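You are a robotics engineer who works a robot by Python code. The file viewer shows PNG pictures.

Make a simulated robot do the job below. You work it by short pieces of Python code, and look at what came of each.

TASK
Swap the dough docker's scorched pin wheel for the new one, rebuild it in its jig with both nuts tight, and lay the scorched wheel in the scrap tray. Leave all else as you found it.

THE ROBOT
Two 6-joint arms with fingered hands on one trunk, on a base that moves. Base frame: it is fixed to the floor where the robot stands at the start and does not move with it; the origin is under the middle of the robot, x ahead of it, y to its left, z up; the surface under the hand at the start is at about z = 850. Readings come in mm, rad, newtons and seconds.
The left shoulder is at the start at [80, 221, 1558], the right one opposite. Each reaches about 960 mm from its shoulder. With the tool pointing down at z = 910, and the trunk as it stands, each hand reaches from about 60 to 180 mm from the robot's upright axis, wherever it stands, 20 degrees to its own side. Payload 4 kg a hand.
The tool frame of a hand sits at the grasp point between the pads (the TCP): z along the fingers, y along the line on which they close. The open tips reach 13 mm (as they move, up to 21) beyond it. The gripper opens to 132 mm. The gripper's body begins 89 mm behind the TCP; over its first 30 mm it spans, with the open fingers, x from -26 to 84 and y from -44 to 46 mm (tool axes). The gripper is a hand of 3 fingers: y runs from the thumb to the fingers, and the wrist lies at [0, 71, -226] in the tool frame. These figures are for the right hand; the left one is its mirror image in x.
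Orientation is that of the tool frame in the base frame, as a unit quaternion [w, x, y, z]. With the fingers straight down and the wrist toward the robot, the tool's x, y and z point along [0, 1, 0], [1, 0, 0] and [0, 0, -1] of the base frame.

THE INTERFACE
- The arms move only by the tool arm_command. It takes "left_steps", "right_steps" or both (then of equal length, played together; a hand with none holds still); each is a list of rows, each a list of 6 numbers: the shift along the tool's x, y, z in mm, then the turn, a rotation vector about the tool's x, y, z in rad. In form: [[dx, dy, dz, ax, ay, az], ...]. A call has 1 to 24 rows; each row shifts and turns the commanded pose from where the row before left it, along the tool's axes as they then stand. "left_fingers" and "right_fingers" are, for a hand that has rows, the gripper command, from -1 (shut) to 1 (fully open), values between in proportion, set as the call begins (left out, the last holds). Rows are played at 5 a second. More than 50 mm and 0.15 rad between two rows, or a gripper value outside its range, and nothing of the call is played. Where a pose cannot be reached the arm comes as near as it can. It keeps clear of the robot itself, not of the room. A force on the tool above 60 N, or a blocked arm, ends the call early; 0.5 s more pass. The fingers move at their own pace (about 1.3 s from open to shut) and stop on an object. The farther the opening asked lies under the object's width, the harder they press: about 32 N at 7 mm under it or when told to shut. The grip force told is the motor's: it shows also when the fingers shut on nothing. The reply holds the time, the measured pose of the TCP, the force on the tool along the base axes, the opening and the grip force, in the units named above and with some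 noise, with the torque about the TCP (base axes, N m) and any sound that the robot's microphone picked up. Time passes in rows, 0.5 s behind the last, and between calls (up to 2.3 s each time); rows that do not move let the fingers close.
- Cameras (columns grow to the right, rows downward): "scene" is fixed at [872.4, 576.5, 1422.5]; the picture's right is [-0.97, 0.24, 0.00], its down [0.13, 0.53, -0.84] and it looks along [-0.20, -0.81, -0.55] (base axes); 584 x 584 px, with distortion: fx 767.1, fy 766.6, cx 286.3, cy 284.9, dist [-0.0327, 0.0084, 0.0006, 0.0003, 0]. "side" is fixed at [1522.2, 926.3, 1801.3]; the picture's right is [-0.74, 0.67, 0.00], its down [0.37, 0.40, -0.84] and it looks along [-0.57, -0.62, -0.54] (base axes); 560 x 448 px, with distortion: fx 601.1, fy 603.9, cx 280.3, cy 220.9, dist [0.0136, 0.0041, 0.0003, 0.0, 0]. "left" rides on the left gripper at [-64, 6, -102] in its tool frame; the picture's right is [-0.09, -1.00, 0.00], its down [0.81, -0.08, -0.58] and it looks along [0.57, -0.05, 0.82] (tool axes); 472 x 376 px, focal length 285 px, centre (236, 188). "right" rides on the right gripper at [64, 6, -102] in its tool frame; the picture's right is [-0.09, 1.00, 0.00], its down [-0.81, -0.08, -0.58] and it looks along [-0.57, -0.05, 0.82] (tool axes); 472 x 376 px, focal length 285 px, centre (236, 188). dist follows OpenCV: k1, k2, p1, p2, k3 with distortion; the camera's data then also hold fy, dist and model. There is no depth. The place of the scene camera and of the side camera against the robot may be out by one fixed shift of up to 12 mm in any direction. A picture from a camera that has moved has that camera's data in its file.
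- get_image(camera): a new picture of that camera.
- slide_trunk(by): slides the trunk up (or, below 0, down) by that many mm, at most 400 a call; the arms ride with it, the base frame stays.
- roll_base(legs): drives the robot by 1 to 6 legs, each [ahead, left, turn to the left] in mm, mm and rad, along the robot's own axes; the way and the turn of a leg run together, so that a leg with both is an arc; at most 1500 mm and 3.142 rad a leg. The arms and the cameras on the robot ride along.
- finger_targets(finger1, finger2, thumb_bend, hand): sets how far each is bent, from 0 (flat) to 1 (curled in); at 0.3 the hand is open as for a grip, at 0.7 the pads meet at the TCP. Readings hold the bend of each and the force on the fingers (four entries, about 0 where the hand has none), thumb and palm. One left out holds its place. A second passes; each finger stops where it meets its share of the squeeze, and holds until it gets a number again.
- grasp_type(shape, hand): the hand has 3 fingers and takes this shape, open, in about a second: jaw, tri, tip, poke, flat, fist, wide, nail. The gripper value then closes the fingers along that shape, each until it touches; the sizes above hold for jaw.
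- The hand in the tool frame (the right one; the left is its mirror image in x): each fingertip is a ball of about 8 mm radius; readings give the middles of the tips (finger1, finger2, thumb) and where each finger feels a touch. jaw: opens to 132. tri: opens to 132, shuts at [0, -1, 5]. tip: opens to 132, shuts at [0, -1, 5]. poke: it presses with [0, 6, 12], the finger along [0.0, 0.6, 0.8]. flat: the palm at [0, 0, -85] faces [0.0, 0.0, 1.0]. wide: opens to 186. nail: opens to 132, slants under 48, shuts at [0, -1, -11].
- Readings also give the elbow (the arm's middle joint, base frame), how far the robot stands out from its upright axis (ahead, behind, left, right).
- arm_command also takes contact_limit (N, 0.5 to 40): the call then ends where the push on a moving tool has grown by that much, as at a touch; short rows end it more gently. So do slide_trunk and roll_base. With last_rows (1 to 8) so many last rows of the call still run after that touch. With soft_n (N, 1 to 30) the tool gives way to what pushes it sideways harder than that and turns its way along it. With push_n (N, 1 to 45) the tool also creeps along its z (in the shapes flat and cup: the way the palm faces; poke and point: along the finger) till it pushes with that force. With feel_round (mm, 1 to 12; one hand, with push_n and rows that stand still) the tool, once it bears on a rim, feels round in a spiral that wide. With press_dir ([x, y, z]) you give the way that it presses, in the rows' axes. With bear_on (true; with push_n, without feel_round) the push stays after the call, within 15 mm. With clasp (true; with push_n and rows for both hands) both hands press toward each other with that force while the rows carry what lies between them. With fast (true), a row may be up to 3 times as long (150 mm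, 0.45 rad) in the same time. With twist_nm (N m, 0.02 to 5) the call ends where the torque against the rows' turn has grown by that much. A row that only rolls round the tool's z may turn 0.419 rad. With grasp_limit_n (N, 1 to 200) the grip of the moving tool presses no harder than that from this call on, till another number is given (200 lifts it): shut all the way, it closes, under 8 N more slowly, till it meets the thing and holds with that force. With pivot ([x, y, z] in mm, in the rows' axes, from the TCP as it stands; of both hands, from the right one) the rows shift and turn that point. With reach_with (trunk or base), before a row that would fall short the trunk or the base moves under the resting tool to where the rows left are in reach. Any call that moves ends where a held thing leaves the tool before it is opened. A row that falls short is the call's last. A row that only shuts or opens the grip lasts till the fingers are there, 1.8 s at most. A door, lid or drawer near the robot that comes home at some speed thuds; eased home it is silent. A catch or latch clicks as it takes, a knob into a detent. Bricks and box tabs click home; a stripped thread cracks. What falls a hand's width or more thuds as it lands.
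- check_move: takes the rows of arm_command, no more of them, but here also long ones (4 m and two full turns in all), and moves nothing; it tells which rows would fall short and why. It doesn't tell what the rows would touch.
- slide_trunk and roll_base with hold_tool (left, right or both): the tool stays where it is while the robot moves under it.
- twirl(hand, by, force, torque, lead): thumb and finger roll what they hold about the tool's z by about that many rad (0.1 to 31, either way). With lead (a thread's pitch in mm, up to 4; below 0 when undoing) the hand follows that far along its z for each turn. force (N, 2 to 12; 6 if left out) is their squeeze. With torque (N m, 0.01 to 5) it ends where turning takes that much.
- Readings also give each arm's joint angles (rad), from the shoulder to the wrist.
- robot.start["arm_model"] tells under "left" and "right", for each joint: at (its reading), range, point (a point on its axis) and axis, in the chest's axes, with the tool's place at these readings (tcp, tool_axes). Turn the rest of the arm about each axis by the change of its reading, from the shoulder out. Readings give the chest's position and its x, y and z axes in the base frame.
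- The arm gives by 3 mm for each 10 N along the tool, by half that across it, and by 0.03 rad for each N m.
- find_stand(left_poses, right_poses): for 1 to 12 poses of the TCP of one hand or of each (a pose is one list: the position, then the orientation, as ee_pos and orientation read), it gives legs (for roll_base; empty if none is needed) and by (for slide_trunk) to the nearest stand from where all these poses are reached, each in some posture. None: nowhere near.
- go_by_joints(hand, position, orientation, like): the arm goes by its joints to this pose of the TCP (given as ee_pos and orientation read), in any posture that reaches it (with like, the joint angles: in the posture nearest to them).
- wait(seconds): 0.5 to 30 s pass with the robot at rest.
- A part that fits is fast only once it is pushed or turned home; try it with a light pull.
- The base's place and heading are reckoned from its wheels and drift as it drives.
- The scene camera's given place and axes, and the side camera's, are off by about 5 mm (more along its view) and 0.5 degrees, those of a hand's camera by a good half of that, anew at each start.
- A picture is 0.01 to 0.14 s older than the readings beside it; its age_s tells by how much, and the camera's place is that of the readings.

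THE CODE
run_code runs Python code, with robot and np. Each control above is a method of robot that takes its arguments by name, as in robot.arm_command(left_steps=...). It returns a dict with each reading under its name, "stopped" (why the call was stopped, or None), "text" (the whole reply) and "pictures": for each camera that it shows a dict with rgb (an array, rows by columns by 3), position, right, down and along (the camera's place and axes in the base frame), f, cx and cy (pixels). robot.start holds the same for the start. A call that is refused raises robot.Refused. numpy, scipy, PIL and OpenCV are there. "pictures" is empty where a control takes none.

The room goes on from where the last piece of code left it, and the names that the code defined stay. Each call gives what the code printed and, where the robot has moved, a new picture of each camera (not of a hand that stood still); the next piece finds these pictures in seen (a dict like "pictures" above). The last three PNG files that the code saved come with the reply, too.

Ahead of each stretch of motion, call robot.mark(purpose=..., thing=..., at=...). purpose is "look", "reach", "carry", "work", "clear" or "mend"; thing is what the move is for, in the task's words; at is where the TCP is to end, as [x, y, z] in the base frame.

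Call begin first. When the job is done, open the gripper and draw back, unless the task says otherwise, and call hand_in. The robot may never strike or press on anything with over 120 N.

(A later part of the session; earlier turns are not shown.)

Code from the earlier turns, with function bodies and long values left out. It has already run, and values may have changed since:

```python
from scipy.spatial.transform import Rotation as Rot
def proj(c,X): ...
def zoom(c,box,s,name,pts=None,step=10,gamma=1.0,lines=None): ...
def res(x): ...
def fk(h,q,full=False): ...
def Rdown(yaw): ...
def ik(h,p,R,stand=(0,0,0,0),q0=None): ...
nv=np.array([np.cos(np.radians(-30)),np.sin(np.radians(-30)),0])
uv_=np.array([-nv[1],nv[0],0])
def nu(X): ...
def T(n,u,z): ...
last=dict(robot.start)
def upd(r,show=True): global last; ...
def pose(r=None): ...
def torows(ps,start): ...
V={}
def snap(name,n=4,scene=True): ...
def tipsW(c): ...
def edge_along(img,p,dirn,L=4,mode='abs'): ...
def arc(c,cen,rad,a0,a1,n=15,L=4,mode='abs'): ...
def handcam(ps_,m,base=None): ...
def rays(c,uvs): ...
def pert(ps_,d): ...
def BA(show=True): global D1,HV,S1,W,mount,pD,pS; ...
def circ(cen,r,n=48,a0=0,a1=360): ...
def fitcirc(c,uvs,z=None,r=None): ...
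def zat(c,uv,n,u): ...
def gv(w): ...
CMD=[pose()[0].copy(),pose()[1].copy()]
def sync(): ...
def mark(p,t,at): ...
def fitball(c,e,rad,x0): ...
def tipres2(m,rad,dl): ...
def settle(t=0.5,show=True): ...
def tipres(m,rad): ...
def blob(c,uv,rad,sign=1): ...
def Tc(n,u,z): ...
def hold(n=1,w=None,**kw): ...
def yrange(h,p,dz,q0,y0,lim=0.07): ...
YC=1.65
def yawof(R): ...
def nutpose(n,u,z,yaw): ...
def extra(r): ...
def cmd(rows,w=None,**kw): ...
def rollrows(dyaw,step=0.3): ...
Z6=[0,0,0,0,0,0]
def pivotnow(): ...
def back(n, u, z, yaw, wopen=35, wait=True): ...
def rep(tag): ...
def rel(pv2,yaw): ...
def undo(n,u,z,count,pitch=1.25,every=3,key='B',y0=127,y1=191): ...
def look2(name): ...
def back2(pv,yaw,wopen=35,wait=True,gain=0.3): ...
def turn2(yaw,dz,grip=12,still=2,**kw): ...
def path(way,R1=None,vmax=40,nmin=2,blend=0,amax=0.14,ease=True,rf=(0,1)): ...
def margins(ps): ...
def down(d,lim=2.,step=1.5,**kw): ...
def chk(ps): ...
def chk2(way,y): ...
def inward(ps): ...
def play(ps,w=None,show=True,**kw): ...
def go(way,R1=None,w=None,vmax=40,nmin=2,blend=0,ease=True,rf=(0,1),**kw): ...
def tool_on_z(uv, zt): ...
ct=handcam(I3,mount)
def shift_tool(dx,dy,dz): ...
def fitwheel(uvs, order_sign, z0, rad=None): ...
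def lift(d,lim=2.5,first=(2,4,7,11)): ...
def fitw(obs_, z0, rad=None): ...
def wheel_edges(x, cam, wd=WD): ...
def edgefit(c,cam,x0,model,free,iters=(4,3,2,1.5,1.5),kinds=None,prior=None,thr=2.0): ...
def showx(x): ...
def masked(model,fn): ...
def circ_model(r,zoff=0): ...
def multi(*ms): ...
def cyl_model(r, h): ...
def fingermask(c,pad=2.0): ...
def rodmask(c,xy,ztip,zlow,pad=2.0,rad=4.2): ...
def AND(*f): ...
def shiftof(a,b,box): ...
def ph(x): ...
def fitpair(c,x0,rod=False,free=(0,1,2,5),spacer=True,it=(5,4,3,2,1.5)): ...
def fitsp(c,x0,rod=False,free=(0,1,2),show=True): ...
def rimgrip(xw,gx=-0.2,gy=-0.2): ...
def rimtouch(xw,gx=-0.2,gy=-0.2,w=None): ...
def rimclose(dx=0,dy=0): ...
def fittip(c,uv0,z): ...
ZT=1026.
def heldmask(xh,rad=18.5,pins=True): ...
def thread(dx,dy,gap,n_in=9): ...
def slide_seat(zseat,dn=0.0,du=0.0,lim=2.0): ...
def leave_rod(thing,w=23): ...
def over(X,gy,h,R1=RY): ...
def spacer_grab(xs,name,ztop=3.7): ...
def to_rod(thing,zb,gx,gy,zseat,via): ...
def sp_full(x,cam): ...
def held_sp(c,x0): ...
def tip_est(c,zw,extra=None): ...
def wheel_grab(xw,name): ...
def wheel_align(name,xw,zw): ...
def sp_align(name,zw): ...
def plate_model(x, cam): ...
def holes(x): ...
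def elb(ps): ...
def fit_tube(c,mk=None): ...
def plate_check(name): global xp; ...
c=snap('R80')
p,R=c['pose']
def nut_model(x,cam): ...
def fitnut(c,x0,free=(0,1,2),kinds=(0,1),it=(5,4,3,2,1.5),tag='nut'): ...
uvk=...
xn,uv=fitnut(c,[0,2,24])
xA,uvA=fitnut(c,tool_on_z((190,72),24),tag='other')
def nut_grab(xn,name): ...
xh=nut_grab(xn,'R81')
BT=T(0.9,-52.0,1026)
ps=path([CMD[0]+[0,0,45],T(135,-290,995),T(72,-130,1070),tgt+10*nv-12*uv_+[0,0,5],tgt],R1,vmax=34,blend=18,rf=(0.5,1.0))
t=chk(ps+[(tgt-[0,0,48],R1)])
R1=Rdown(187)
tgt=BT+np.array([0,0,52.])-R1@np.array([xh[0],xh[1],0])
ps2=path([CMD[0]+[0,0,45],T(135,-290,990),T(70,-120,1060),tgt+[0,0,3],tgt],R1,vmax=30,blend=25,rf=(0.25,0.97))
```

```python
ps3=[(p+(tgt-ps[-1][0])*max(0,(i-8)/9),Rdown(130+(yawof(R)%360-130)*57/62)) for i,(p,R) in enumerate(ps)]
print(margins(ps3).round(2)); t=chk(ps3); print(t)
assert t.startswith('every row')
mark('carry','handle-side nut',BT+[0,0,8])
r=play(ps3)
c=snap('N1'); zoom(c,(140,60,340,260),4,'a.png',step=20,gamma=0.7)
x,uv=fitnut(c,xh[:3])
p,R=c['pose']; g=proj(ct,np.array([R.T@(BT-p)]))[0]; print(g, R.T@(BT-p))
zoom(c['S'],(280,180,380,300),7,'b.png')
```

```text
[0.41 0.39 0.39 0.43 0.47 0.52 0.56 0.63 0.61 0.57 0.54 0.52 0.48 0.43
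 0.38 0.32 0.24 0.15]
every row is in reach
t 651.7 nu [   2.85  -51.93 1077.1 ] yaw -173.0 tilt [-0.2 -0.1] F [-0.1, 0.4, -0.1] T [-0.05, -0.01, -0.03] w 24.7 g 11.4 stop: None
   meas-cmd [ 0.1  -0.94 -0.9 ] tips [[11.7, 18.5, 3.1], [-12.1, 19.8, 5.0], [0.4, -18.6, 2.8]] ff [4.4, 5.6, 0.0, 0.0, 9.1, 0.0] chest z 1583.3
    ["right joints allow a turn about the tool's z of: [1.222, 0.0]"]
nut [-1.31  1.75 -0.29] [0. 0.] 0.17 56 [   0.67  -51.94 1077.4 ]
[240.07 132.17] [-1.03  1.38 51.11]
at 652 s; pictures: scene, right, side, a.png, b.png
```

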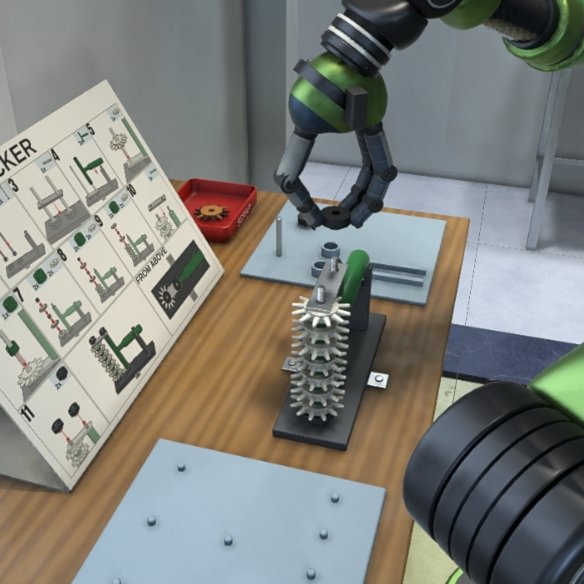

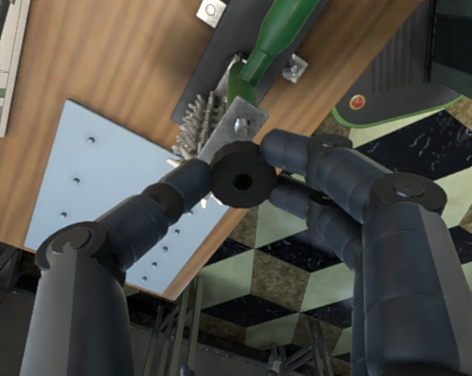

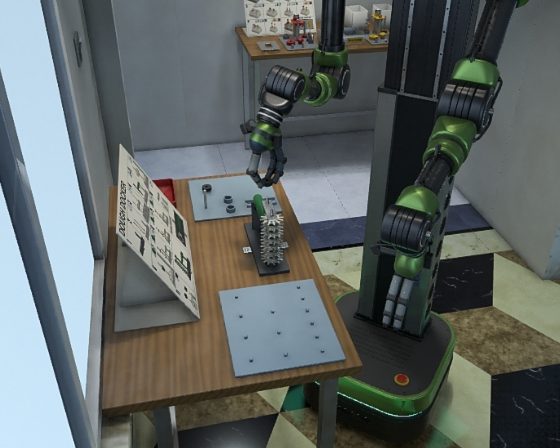

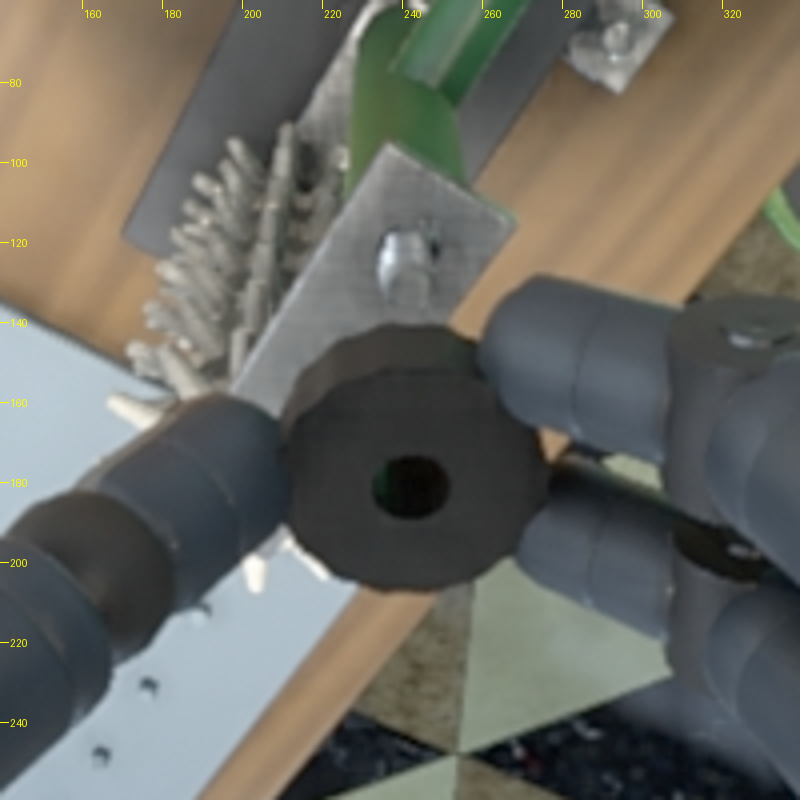

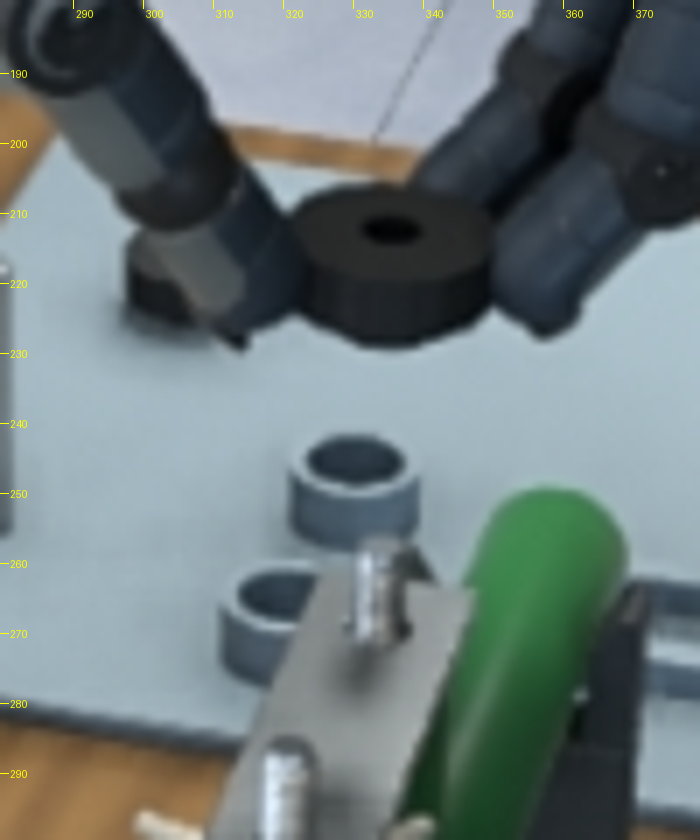

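```python
c=snap('N1',n=8)
x,uv=fitnut(c,xh[:3])
x2,uv2=fitnut(c,xh[:3],free=(0,1,2,3,4))
p,R=c['pose']; zt=p[2]-ZT
xt,med,n,uvb=edgefit(c,ct,[*(R.T@(BT-p)),0,0,0],circ_model(3),[0,1],iters=(2,1.5,1.2))
print(xt[:3],med,n)
th=np.linspace(0,2*np.pi,24)
def ring(xc,r): return proj(ct,np.array([[xc[0]+r*np.cos(a),xc[1]+r*np.sin(a),xc[2]] for a in th]))
zoom(c,(215,100,270,150),16,'a.png',step=5)
zoom(c,(215,100,270,150),16,'b.png',step=5,pts=np.r_[ring(xt,3),ring(xt[:3]+[0,0,1],4),ring(xt[:3]+[0,0,16],4)])
zoom(c,(195,125,290,220),9,'c.png',step=10,gamma=0.6,pts=uv)
```

```text
nut [-1.29  1.75 -0.31] [0. 0.] 0.17 56 [   0.67  -51.95 1077.42]
nut [-1.07  1.79 -0.68] [0.7 0.6] 0.16 55 [   0.78  -52.16 1077.79]
[-0.31  2.39 51.11] 0.20187491549499037 56
at 652 s; pictures: a.png, b.png, c.png
```

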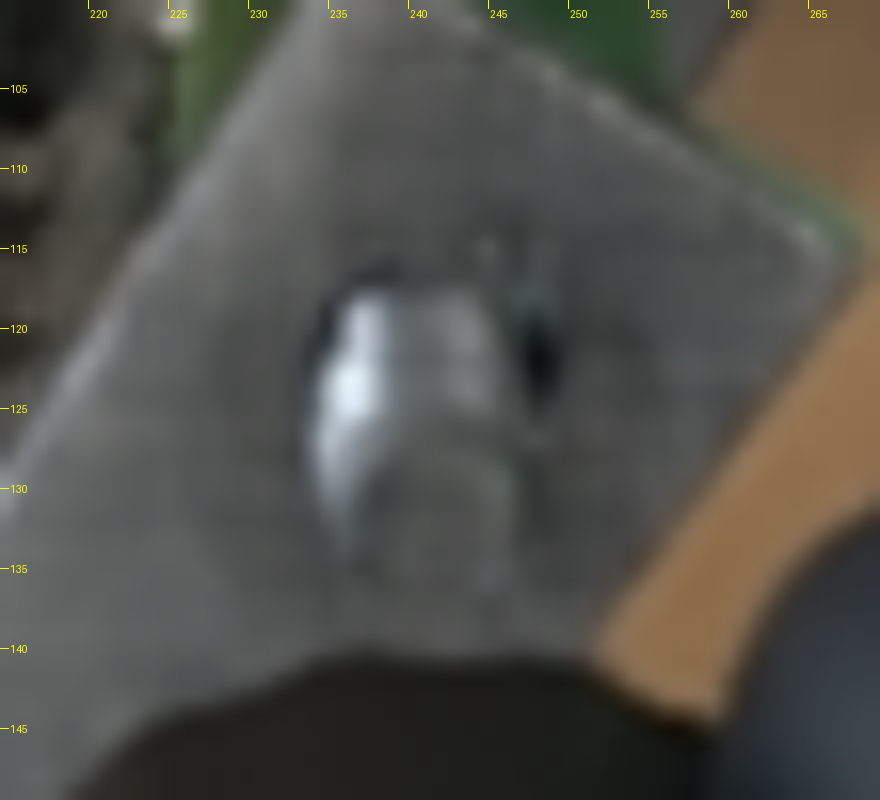

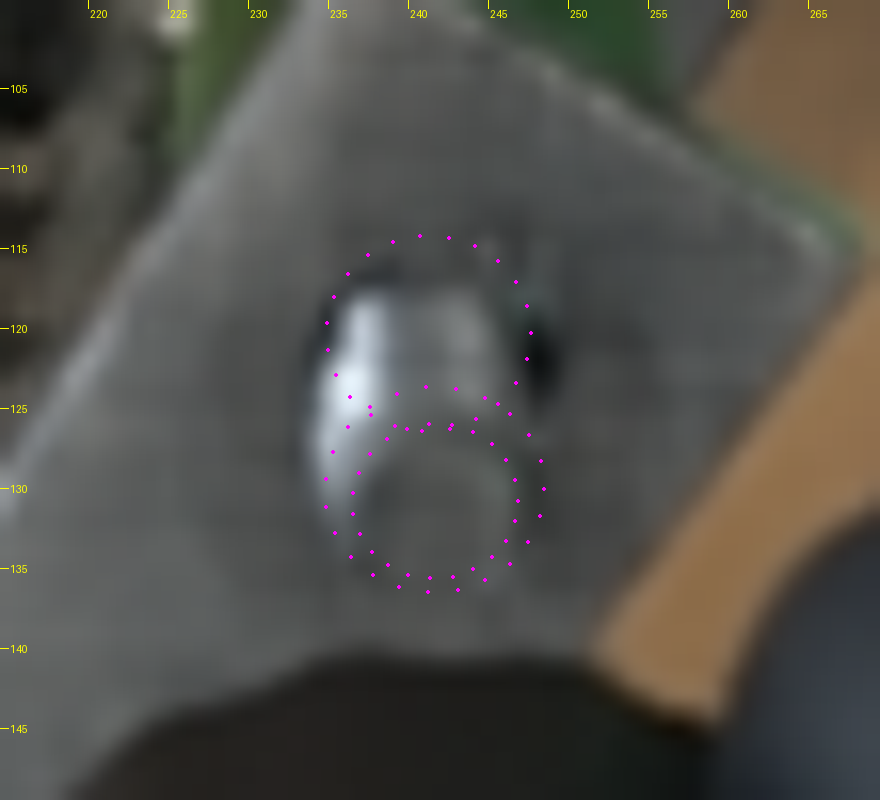

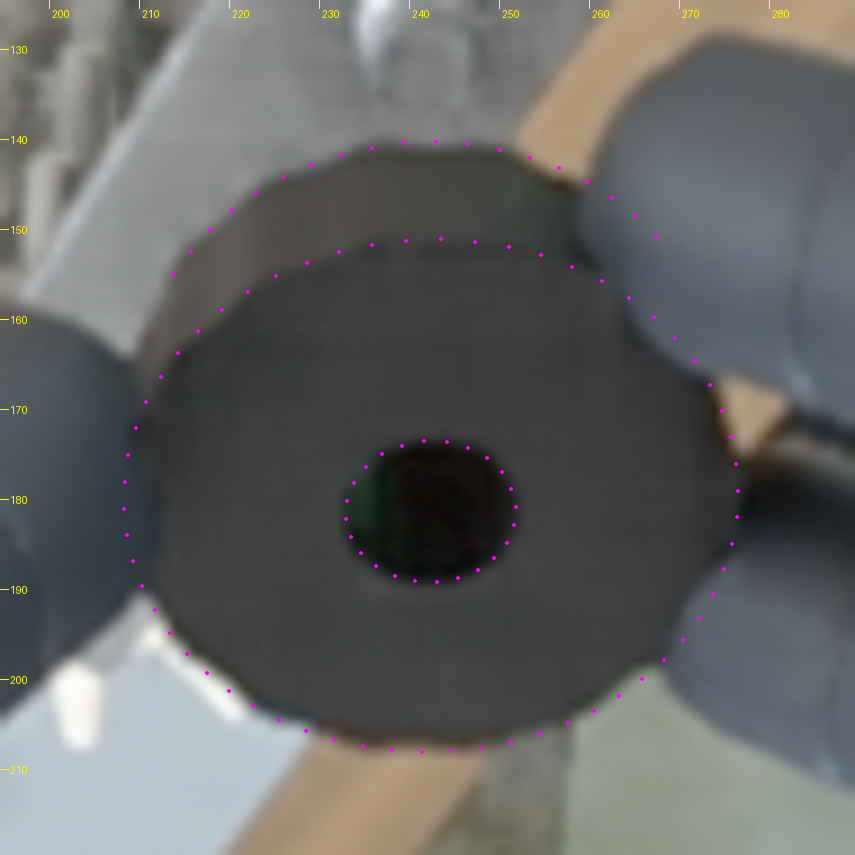

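```python
print(proj(c['S'],np.array([T(0.9,-52,1077.5),BT])))
mark('carry','handle-side nut',BT+[0,0,8])
p1=shift_tool(0.5,0.0,0)
zs=[4,12,21,28,32,34.5,36,37.5,39,40.5,42,43.5,45,46.5]
r=play([(p1-[0,0,z],CMD[1]) for z in zs],contact_limit=2.0)
c=snap('N2'); x,uv=fitnut(c,x[:3])
zoom(c,(140,60,340,260),4,'a.png',step=20,gamma=0.7)
zoom(c['S'],(290,220,380,310),8,'b.png')
```

```text
[[335.6  213.17]
 [333.71 258.63]]
t 655.2 nu [   1.87  -52.04 1031.3 ] yaw -173.1 tilt [-0.2  0.2] F [-0.2, 0.6, -0.2] T [-0.03, 0.06, 0.01] w 24.5 g 12.3 stop: None
   meas-cmd [-1.18 -0.65 -0.2 ] tips [[12.3, 17.5, 5.0], [-12.4, 19.1, 4.4], [-0.2, -20.4, 2.9]] ff [4.9, 6.5, 0.0, 0.0, 9.7, 0.0] chest z 1583.3
    ["right joints allow a turn about the tool's z of: [1.396, 0.0]"]
nut [-0.62  1.54 -1.02] [0. 0.] 0.17 57 [   0.27  -52.47 1032.32]
at 655 s; pictures: scene, right, side, a.png, b.png
```

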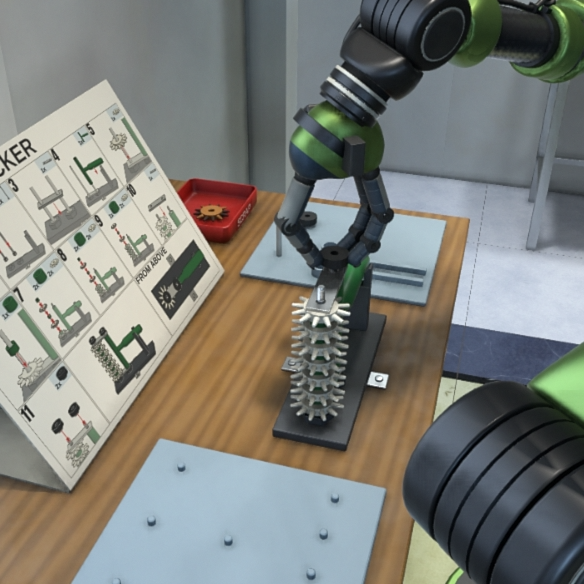

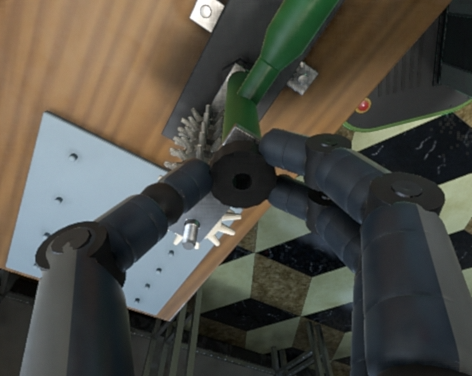

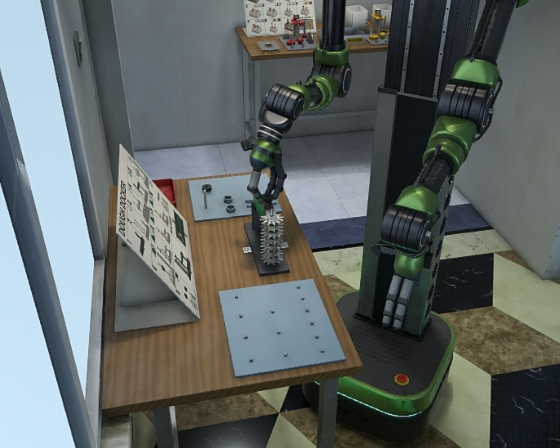

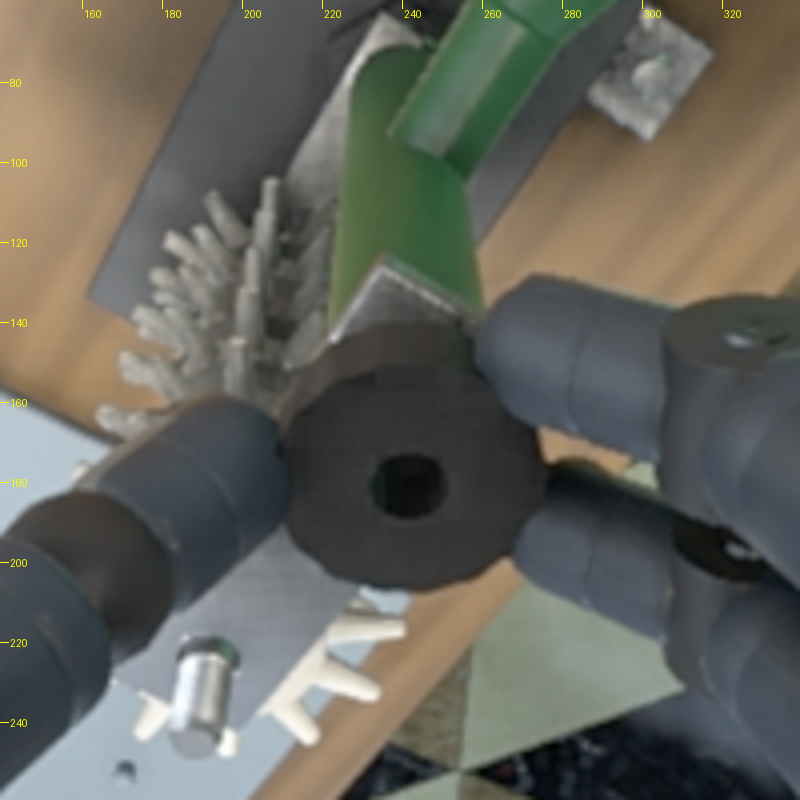

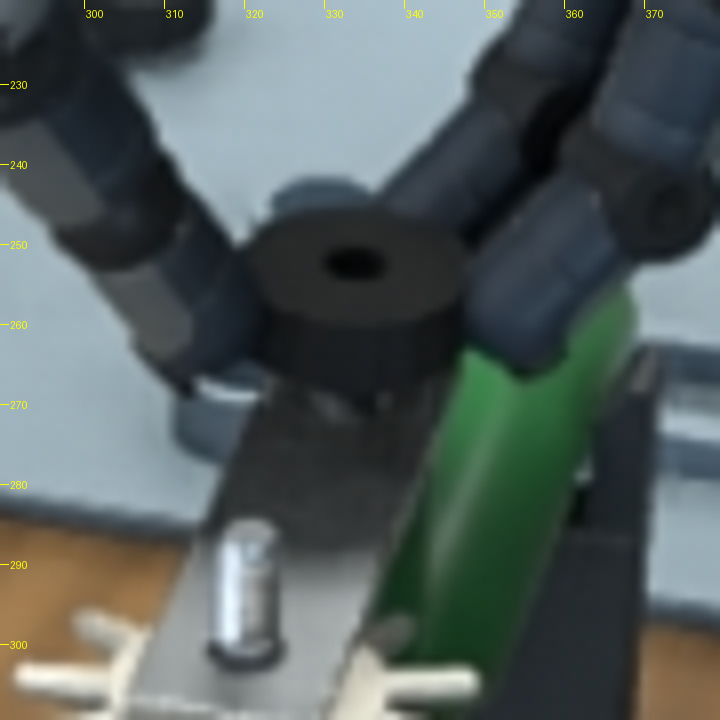

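```python
p1=CMD[0].copy()
r=play([(p1-[0,0,z],CMD[1]) for z in [0.6,1.2,1.8,2.4,3.0,3.6]],contact_limit=2.0)
c=snap('N3'); x,uv=fitnut(c,x[:3])
for k in ['H3','G1','G10']:
    if k in V:
        cc=V[k]; print(k,nu(cc['pose'][0]),yawof(cc['pose'][1]))
print([k for k in V])
zoom(c['S'],(290,220,380,310),8,'b.png')
```

```text
t 656.4 nu [   1.83  -52.17 1031.3 ] yaw -173.1 tilt [-0.2  0.2] F [-0.5, 0.0, 0.5] T [0.01, 0.02, -0.02] w 24.5 g 12.2 stop: stopped in row 3 (right hand): the force on the tool changed by as much as was asked; the commanded pose now lies on the row's line, as far along as the tool got
   meas-cmd [0. 0. 0.] tips [[12.3, 17.5, 5.0], [-12.4, 19.1, 4.4], [-0.2, -20.4, 2.9]] ff [5.0, 6.8, 0.1, 0.0, 9.8, 0.0] chest z 1583.3
    ["right joints allow a turn about the tool's z of: [1.396, 0.0]", "stopped in row 3 (right hand): the force on the tool changed by as much as was asked; the commanded pose now lies on the row's line, as far along as the tool got"]
nut [-0.7   1.38 -1.15] [0. 0.] 0.14 57 [   0.31  -52.44 1032.45]
H3 [   2.38  -51.51 1057.6 ] 150.10070366252927
G1 [   0.69  -54.8  1027.2 ] 150.00151285733492
G10 [   2.18    2.42 1025.4 ] 192.01789143891818
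['H1', 'H2', 'H3', 'H3b', 'G1', 'G2', 'G3', 'G4', 'G5', 'G6', 'G7', 'G8', 'G9', 'K1', 'K2', 'K3', 'K4', 'K5', 'K6', 'G10', 'G11', 'G12', 'K7', 'K8', 'K9', 'K10', 'K11', 'K12', 'K13', 'K14', 'M1', 'M2', 'M3', 'M4', 'M5', 'M6', 'M7', 'M8', 'M9', 'M10', 'M11', 'M12', 'M13', 'M14', 'M15', 'R0', 'R1', 'R2', 'R3', 'R4', 'R5', 'R6', 'R7', 'R8', 'R9', 'R10', 'R11', 'R12', 'R13', 'R14', 'R15', 'R16', 'R17', 'R18', 'R19', 'R20', 'R21', 'R22', 'R23', 'R24', 'R25', 'R26', 'R27', 'R28', 'R29', 'R30', 'R31', 'R32', 'R33', 'R34', 'R35', 'R36', 'R37', 'R38', 'R39', 'R40', 'R41', 'R42', 'R43', 'R43g', 'R44', 'R45', 'R46', 'R47', 'R48', 'R48g', 'R49', 'R50', 'R51', 'R52', 'R53', 'R53g', 'R54', 'R55', 'R56', 'R57', 'R58', 'R58g', 'R59', 'R60', 'R61', 'R62', 'R63', 'R63g', 'R64', 'R65', 'R66', 'R67', 'R68', 'R69', 'R69g', 'R70', 'R71', 'R72', 'R73', 'R74', 'R75', 'R76', 'R77', 'R78', 'R79', 'R80', 'R81', 'R81g', 'N1', 'N2', 'N3']
at 656 s; pictures: scene, side, b.png
```

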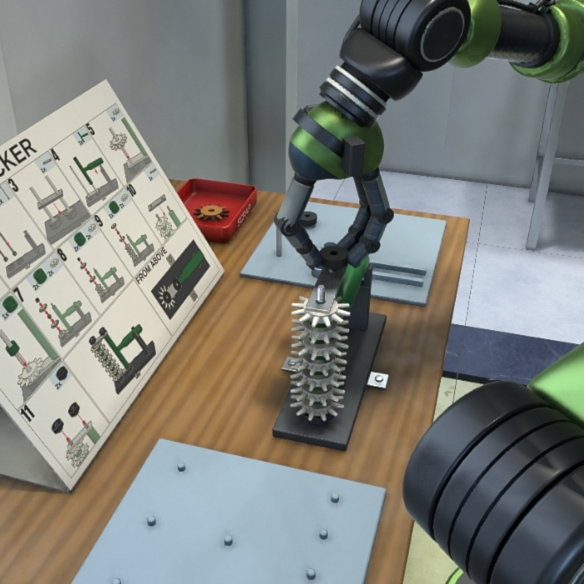

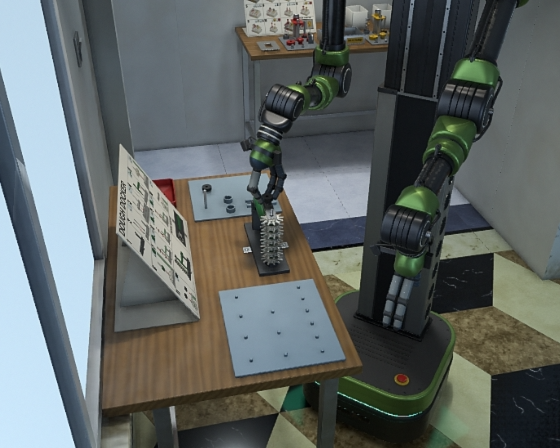

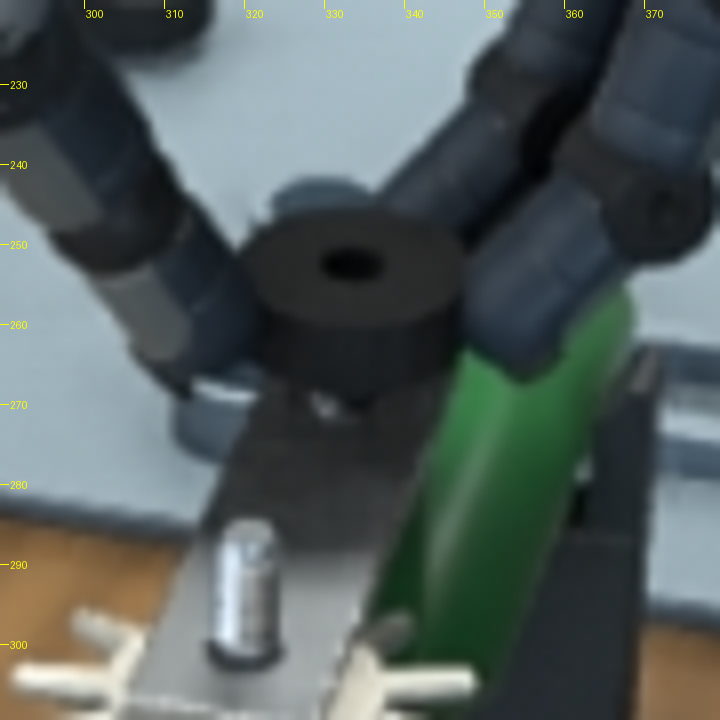

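```python
mark('work','handle-side nut',T(0.7,-52.3,1027))
ST={'pv':pivotnow(),'yaw':187.}
r=cmd(rollrows(105-187,0.25),None,pivot=[0,YC,0],push_n=2.5); ST['yaw']=105.; rep('start')
print(r['text'][-400:])
c=snap('N4'); x,uv=fitnut(c,x[:3])
zoom(c['S'],(290,220,380,310),8,'b.png')
```

```text
start t 658.3 pv [   1.1  -53.  1031.1] yaw 105 F [-0.4, 0.5, 1.7] Tz 0.03 w 24.5 g 12.5  
232, 0.04, 0.0, 1.785, -0.721, -1.943, -1.511]
right_elbow: [363.5, -159.9, 1208.6]
right joints allow a turn about the tool's z of: [0.0, -1.571]
trunk travel left (down, up): [-834.0, 6.0]
robot x, y, heading: [169.6, -2.8, 0.316]
stands out: [725.0, 290.0, 293.0, 307.0]
chest position: [175.5, -0.6, 1583.3]
chest axes: [[0.9501, 0.312, -0.0027], [-0.312, 0.9501, -0.0003], [0.0024, 0.0011, 1.0]]
nut [-0.5   1.4  -1.68] [0. 0.] 0.19 58 [   1.68  -52.87 1032.79]
at 658 s; pictures: scene, right, side, b.png
```

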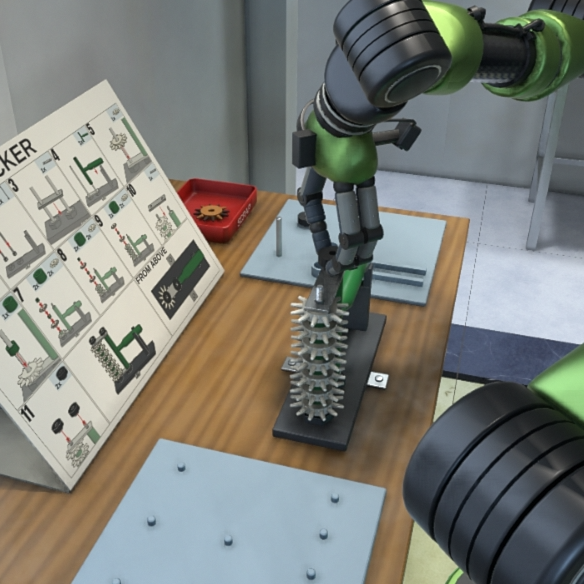

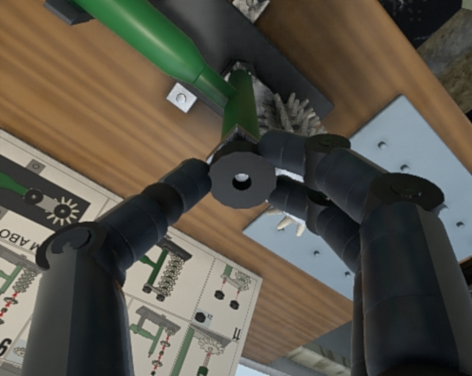

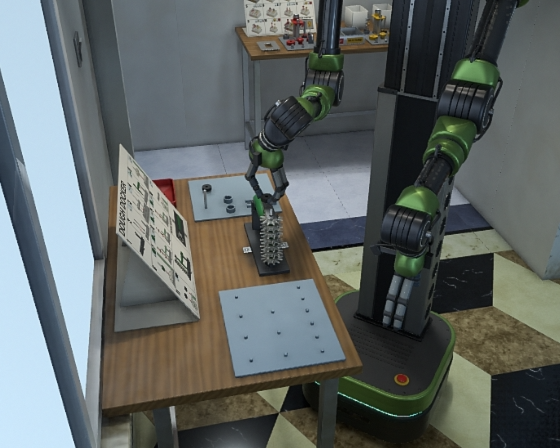

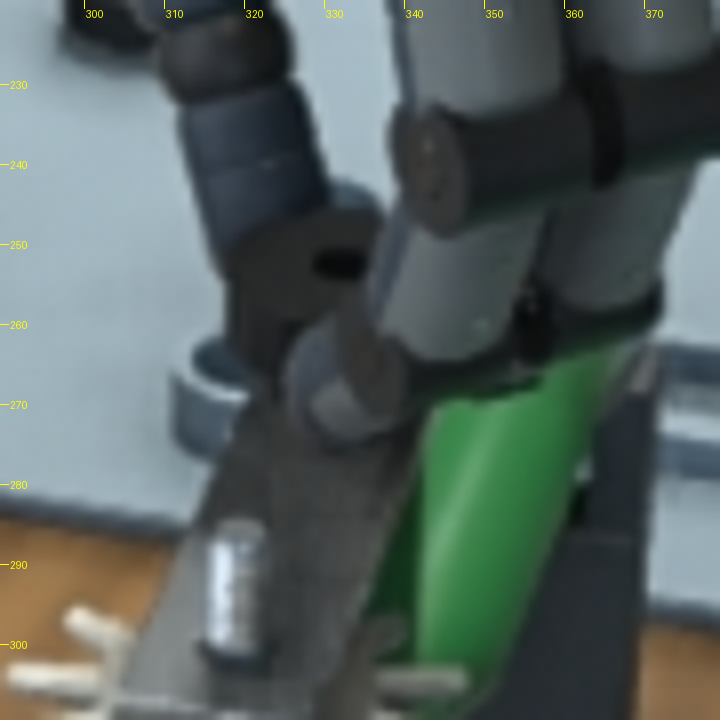

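```python
ST['pv'][2]=1030.8
PB=np.array([0.7,-52.6]); nst=1
def nutz(name):
    c=snap(name,scene=False); x,uv=fitnut(c,[0,1.7,-0.8]); return x
for i in range(3):
    z=1031.6-0.3*nst
    back2((*PB,z),193); rep('back')
    x=nutz('Nb%d'%nst)
    r=cmd([Z6]+rollrows(105-193,0.32),0,pivot=[0,YC,0],grasp_limit_n=12,push_n=2.0,twist_nm=0.15); ST['yaw']=105.; nst+=1; rep('turn%d'%nst)
    ST['pv'][2]=0.5*(z-0.6)+0.5*(pivotnow()[2]-0.4)
    if r['stopped']: break
c=snap('N5'); zoom(c['S'],(290,220,380,310),8,'b.png')
```

```text
back t 661.0 pv [   2.   -52.5 1030.8] yaw 193 F [-0.4, -0.1, 0.8] Tz 0.0 w 33.7 g 0.0  
nut [-0.52  2.48 -1.49] [0. 0.] 0.16 77 [   1.05  -52.69 1032.29]
turn2 t 664.3 pv [   1.9  -51.5 1029.2] yaw 105 F [0.0, 0.7, 2.9] Tz 0.03 w 21.7 g 12.2  
back t 667.1 pv [   2.6  -53.  1030.5] yaw 193 F [0.3, -0.5, -0.1] Tz 0.01 w 35.5 g 0.1  
nut [-0.11  2.   -2.3 ] [0. 0.] 0.2 83 [   2.29  -53.12 1032.8 ]
turn3 t 670.4 pv [   1.   -52.1 1027.8] yaw 105 F [0.3, 0.5, 2.1] Tz 0.05 w 21.9 g 12.1  
back t 673.3 pv [   0.   -51.1 1028.5] yaw 193 F [0.4, 1.3, -0.4] Tz 0.01 w 35.4 g 0.0  
nut [ 0.51  1.95 -2.23] [0. 0.] 0.17 79 [   0.18  -51.68 1030.73]
turn4 t 676.6 pv [   2.3  -51.1 1027.6] yaw 105 F [-0.9, 1.1, 1.6] Tz 0.03 w 23.2 g 11.7
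at 677 s; pictures: scene, side, b.png
```

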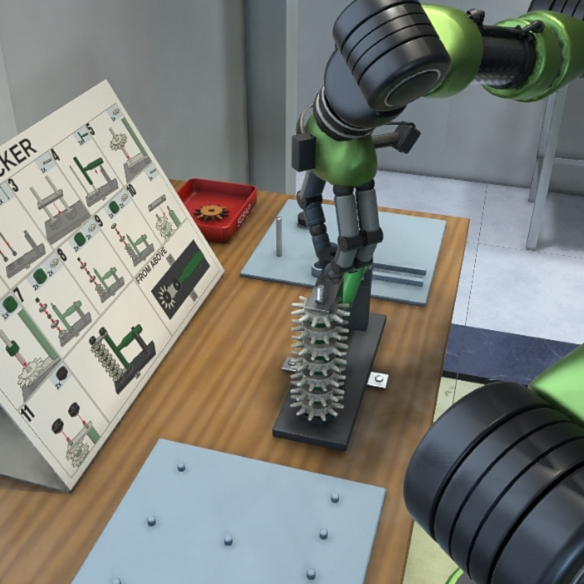

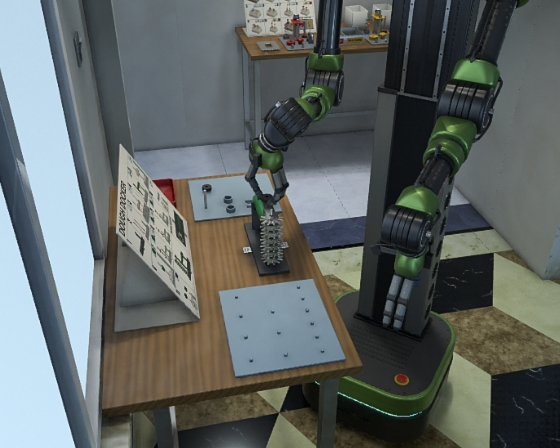

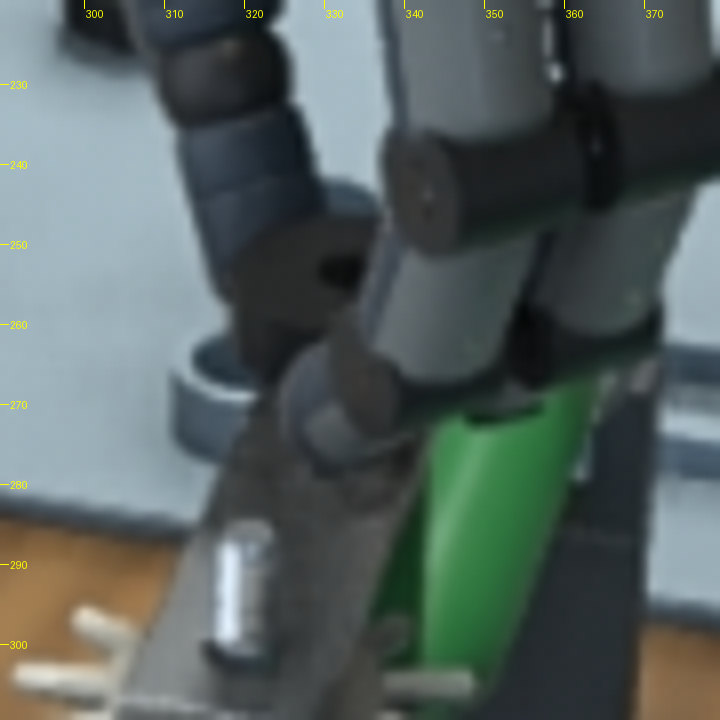

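```python
def stroke(P,z,y0=193,y1=105,tw=0.14,grip=12):
    global nst
    back2((*P,z),y0)
    c=snap('Nb',scene=True); x,med,n,uv=edgefit(c,ct,np.r_[0,1.7,-0.8,0,0,0],masked(nut_model,fingermask(c)),[0,1,2],iters=(5,4,3,2,1.5),kinds=[0,1],thr=1.0)
    SL.append(c)
    print('  nut in tool',x[:3].round(1),'pv',pivotnow().round(1))
    r=turn2(y1,-0.3,grip=grip,still=0,twist_nm=tw); nst+=1; rep('turn%d'%nst)
    return r,x
SL=[]
for i in range(8):
    r,x=stroke(PB,1031.7-0.3*nst)
    if r['stopped']: break
c=snap('N6'); zoom(c['S'],(290,220,380,310),8,'b.png')
```

```text
nut in tool [-0.3  1.9 -2.6] pv [   0.7  -52.9 1027.6]
turn5 t 681.6 pv [   1.9  -52.9 1027.1] yaw 105 F [-0.4, -0.5, 0.4] Tz 0.03 w 21.7 g 11.9  
  nut in tool [ 0.2  1.8 -2.1] pv [   2.1  -51.6 1028.8]
turn6 t 686.7 pv [   1.5  -53.6 1028.2] yaw 105 F [-0.3, 0.3, 0.5] Tz 0.02 w 22.9 g 12.0  
  nut in tool [-0.2  1.8 -1.1] pv [   2.4  -52.7 1028.5]
turn7 t 691.9 pv [   0.1  -51.9 1029.1] yaw 105 F [0.3, -0.6, 0.0] Tz 0.02 w 22.7 g 7.7  
  nut in tool [ 0.5  1.5 -0.4] pv [   0.3  -52.7 1031.7]
turn8 t 697.0 pv [   1.2  -52.8 1028.3] yaw 105 F [0.1, -0.2, 0.6] Tz 0.04 w 23.4 g 12.1  
  nut in tool [ 0.7  1.5 -1.3] pv [   2.1  -51.5 1027.4]
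turn9 t 702.5 pv [  -0.1  -53.5 1028.1] yaw 105 F [0.0, 0.9, -0.7] Tz 0.03 w 22.3 g 13.0  
  nut in tool [ 0.4  0.7 -0.6] pv [   0.2  -53.1 1028.9]
turn10 t 707.7 pv [   0.2  -52.3 1027.8] yaw 105 F [1.4, 1.2, 0.9] Tz 0.02 w 20.9 g 11.6  
  nut in tool [ 0.7  1.4 -1.1] pv [   1.2  -53.1 1029.1]
turn11 t 712.8 pv [  -0.8  -52.5 1027.8] yaw 105 F [0.4, 0.9, 0.5] Tz 0.03 w 22.9 g 12.1  
  nut in tool [ 0.5  1.  -0.5] pv [   0.4  -52.9 1028.5]
turn12 t 718.0 pv [  -0.2  -52.9 1028.1] yaw 105 F [0.0, -0.1, -0.1] Tz 0.05 w 22.5 g 8.4
at 718 s; pictures: scene, side, b.png
```

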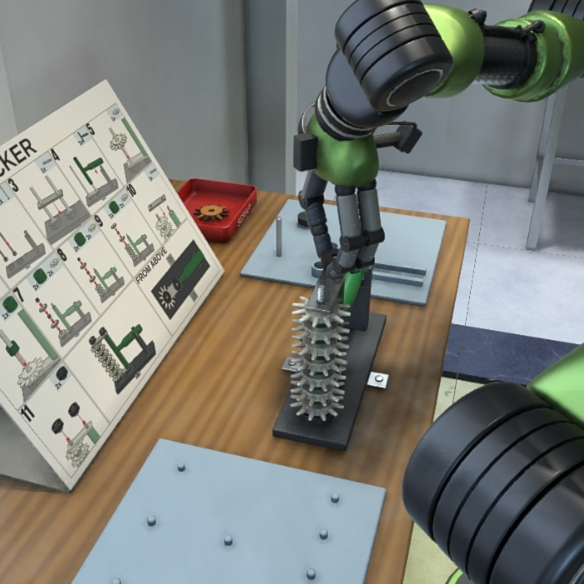

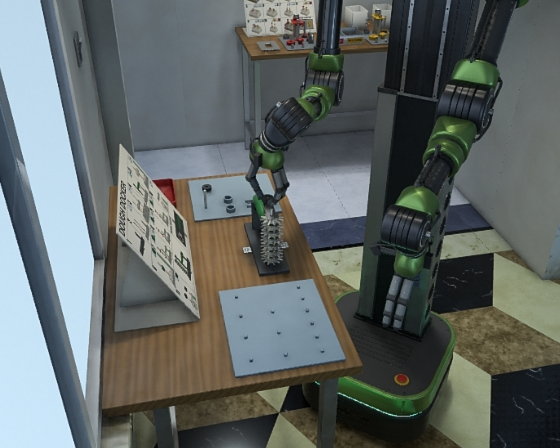

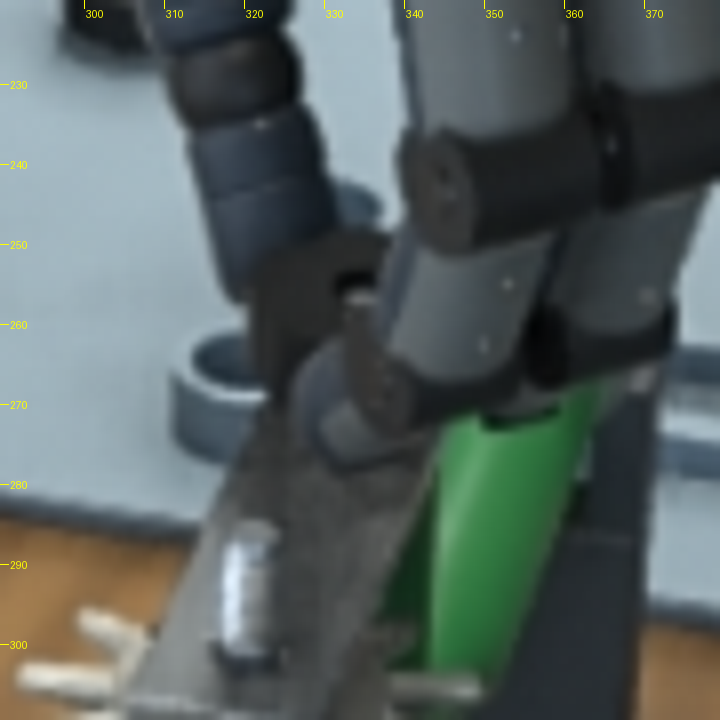

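```python
PB=np.array([1.2,-52.6])
for i in range(8):
    r,x=stroke(PB,1031.6-0.3*nst)
    if r['stopped'] or abs(last['right_torque'][2])>0.1: break
c=snap('N7'); zoom(c['S'],(290,220,380,310),8,'b.png')
print(last['text'][-300:])
```

```text
nut in tool [ 0.6  1.9 -0.5] pv [   1.5  -52.1 1027.4]
turn13 t 723.7 pv [   0.9  -53.3 1027.8] yaw 105 F [0.1, 0.4, -0.1] Tz 0.05 w 21.5 g 12.0  
  nut in tool [-0.3  1.3 -0.4] pv [   0.7  -52.6 1027.1]
turn14 t 729.3 pv [   1.   -52.2 1027.7] yaw 105 F [-0.6, -0.5, 0.1] Tz 0.03 w 22.4 g 12.0  
  nut in tool [ 0.4  1.6 -0.9] pv [   0.6  -52.3 1026.8]
turn15 t 734.4 pv [   0.9  -52.7 1027.8] yaw 105 F [-0.2, 0.1, 1.4] Tz 0.03 w 23.3 g 11.7  
  nut in tool [-0.4  1.6 -0.4] pv [   1.9  -51.9 1027.4]
turn16 t 739.3 pv [   2.   -52.5 1027.1] yaw 105 F [-0.3, 0.2, 0.1] Tz 0.0 w 21.0 g 12.1  
  nut in tool [-0.8  1.4 -0.1] pv [   1.6  -52.  1027.5]
turn17 t 744.7 pv [   1.5  -52.  1026.2] yaw 107 F [-1.2, 0.5, 0.0] Tz 0.13 w 20.8 g 12.3 stopped in row 7 (right hand): the torque grew by the amount asked; the commanded pose is now the measured one ['stopped in row 7 (right hand): the torque grew by the amount asked; the commanded pose is now the measured one']
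 [169.5, -2.8, 0.316]
stands out: [725.0, 290.0, 293.0, 307.0]
chest position: [175.5, -0.8, 1583.3]
chest axes: [[0.9501, 0.312, -0.0026], [-0.312, 0.9501, -0.0001], [0.0025, 0.0009, 1.0]]
stopped in row 7 (right hand): the torque grew by the amount asked; the commanded pose is now the measured one
at 745 s; pictures: scene, side, b.png
```

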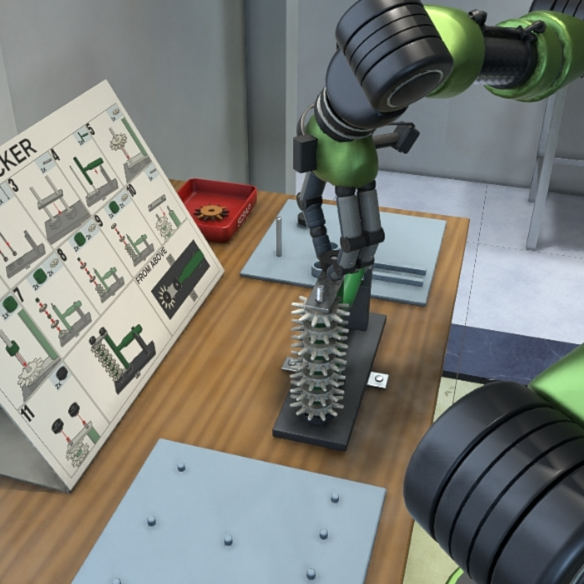

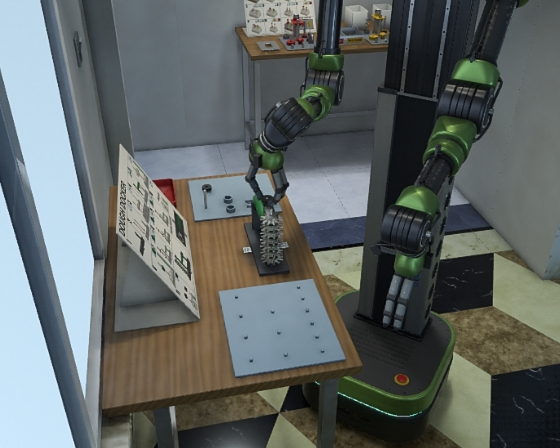

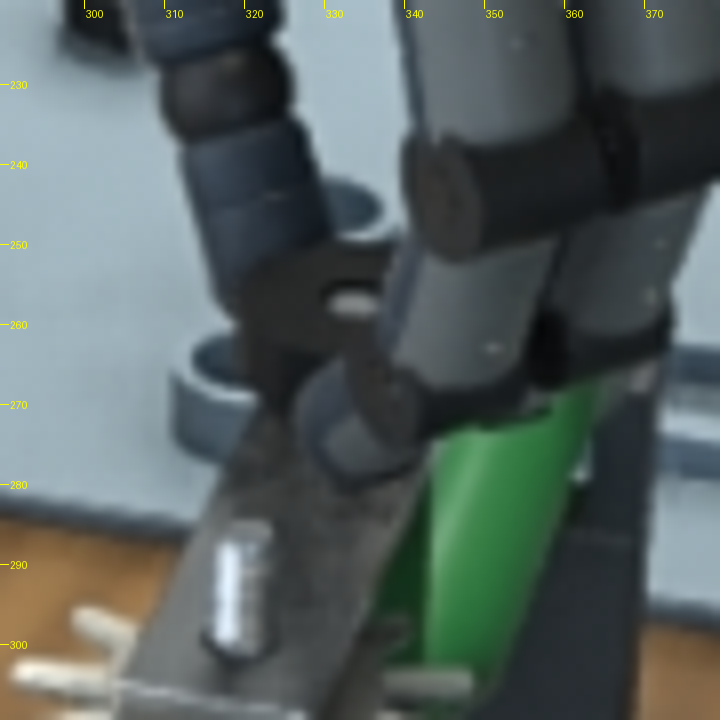

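```python
ST['yaw']=yawof(pose()[1])%360; ST['pv']=0.5*(pivotnow()+np.array([*PB,1026.5]))
back2((*PB,1026.3),170); rep('back')
c=snap('N8'); x,uv=fitnut(c,[0,1.7,-0.8])
r=cmd([Z6]*2+[[0,0,0,0,0,0.05]]*18,0,pivot=[0,YC,0],grasp_limit_n=30,twist_nm=0.33); rep('tight')
c2=snap('N9'); x,uv=fitnut(c2,[0,1.7,-0.8])
zoom(c,(160,90,330,260),5,'a.png',gamma=0.6,step=20); zoom(c2,(160,90,330,260),5,'b.png',gamma=0.6,step=20); zoom(c2['S'],(290,220,380,310),8,'c.png')
```

```text
back t 747.2 pv [   0.6  -52.9 1027.8] yaw 170 F [-1.0, -0.4, -0.8] Tz 0.02 w 34.8 g 0.0  
nut [-0.43  0.71 -0.44] [0. 0.] 0.2 80 [   1.34  -52.17 1028.24]
tight t 754.6 pv [   0.1  -54.5 1025.6] yaw 134 F [-0.4, 0.1, 0.4] Tz 0.21 w 22.1 g 29.8 stopped in row 17 (right hand): the torque grew by the amount asked; the commanded pose is now the measured one ['stopped in row 17 (right hand): the torque grew by the amount asked; the commanded pose is now the measured one']
nut [  7.87   2.48 -14.85] [0. 0.] 0.33 39 [  -2.75  -61.89 1040.45]
at 755 s; pictures: scene, right, side, a.png, b.png, c.png
```

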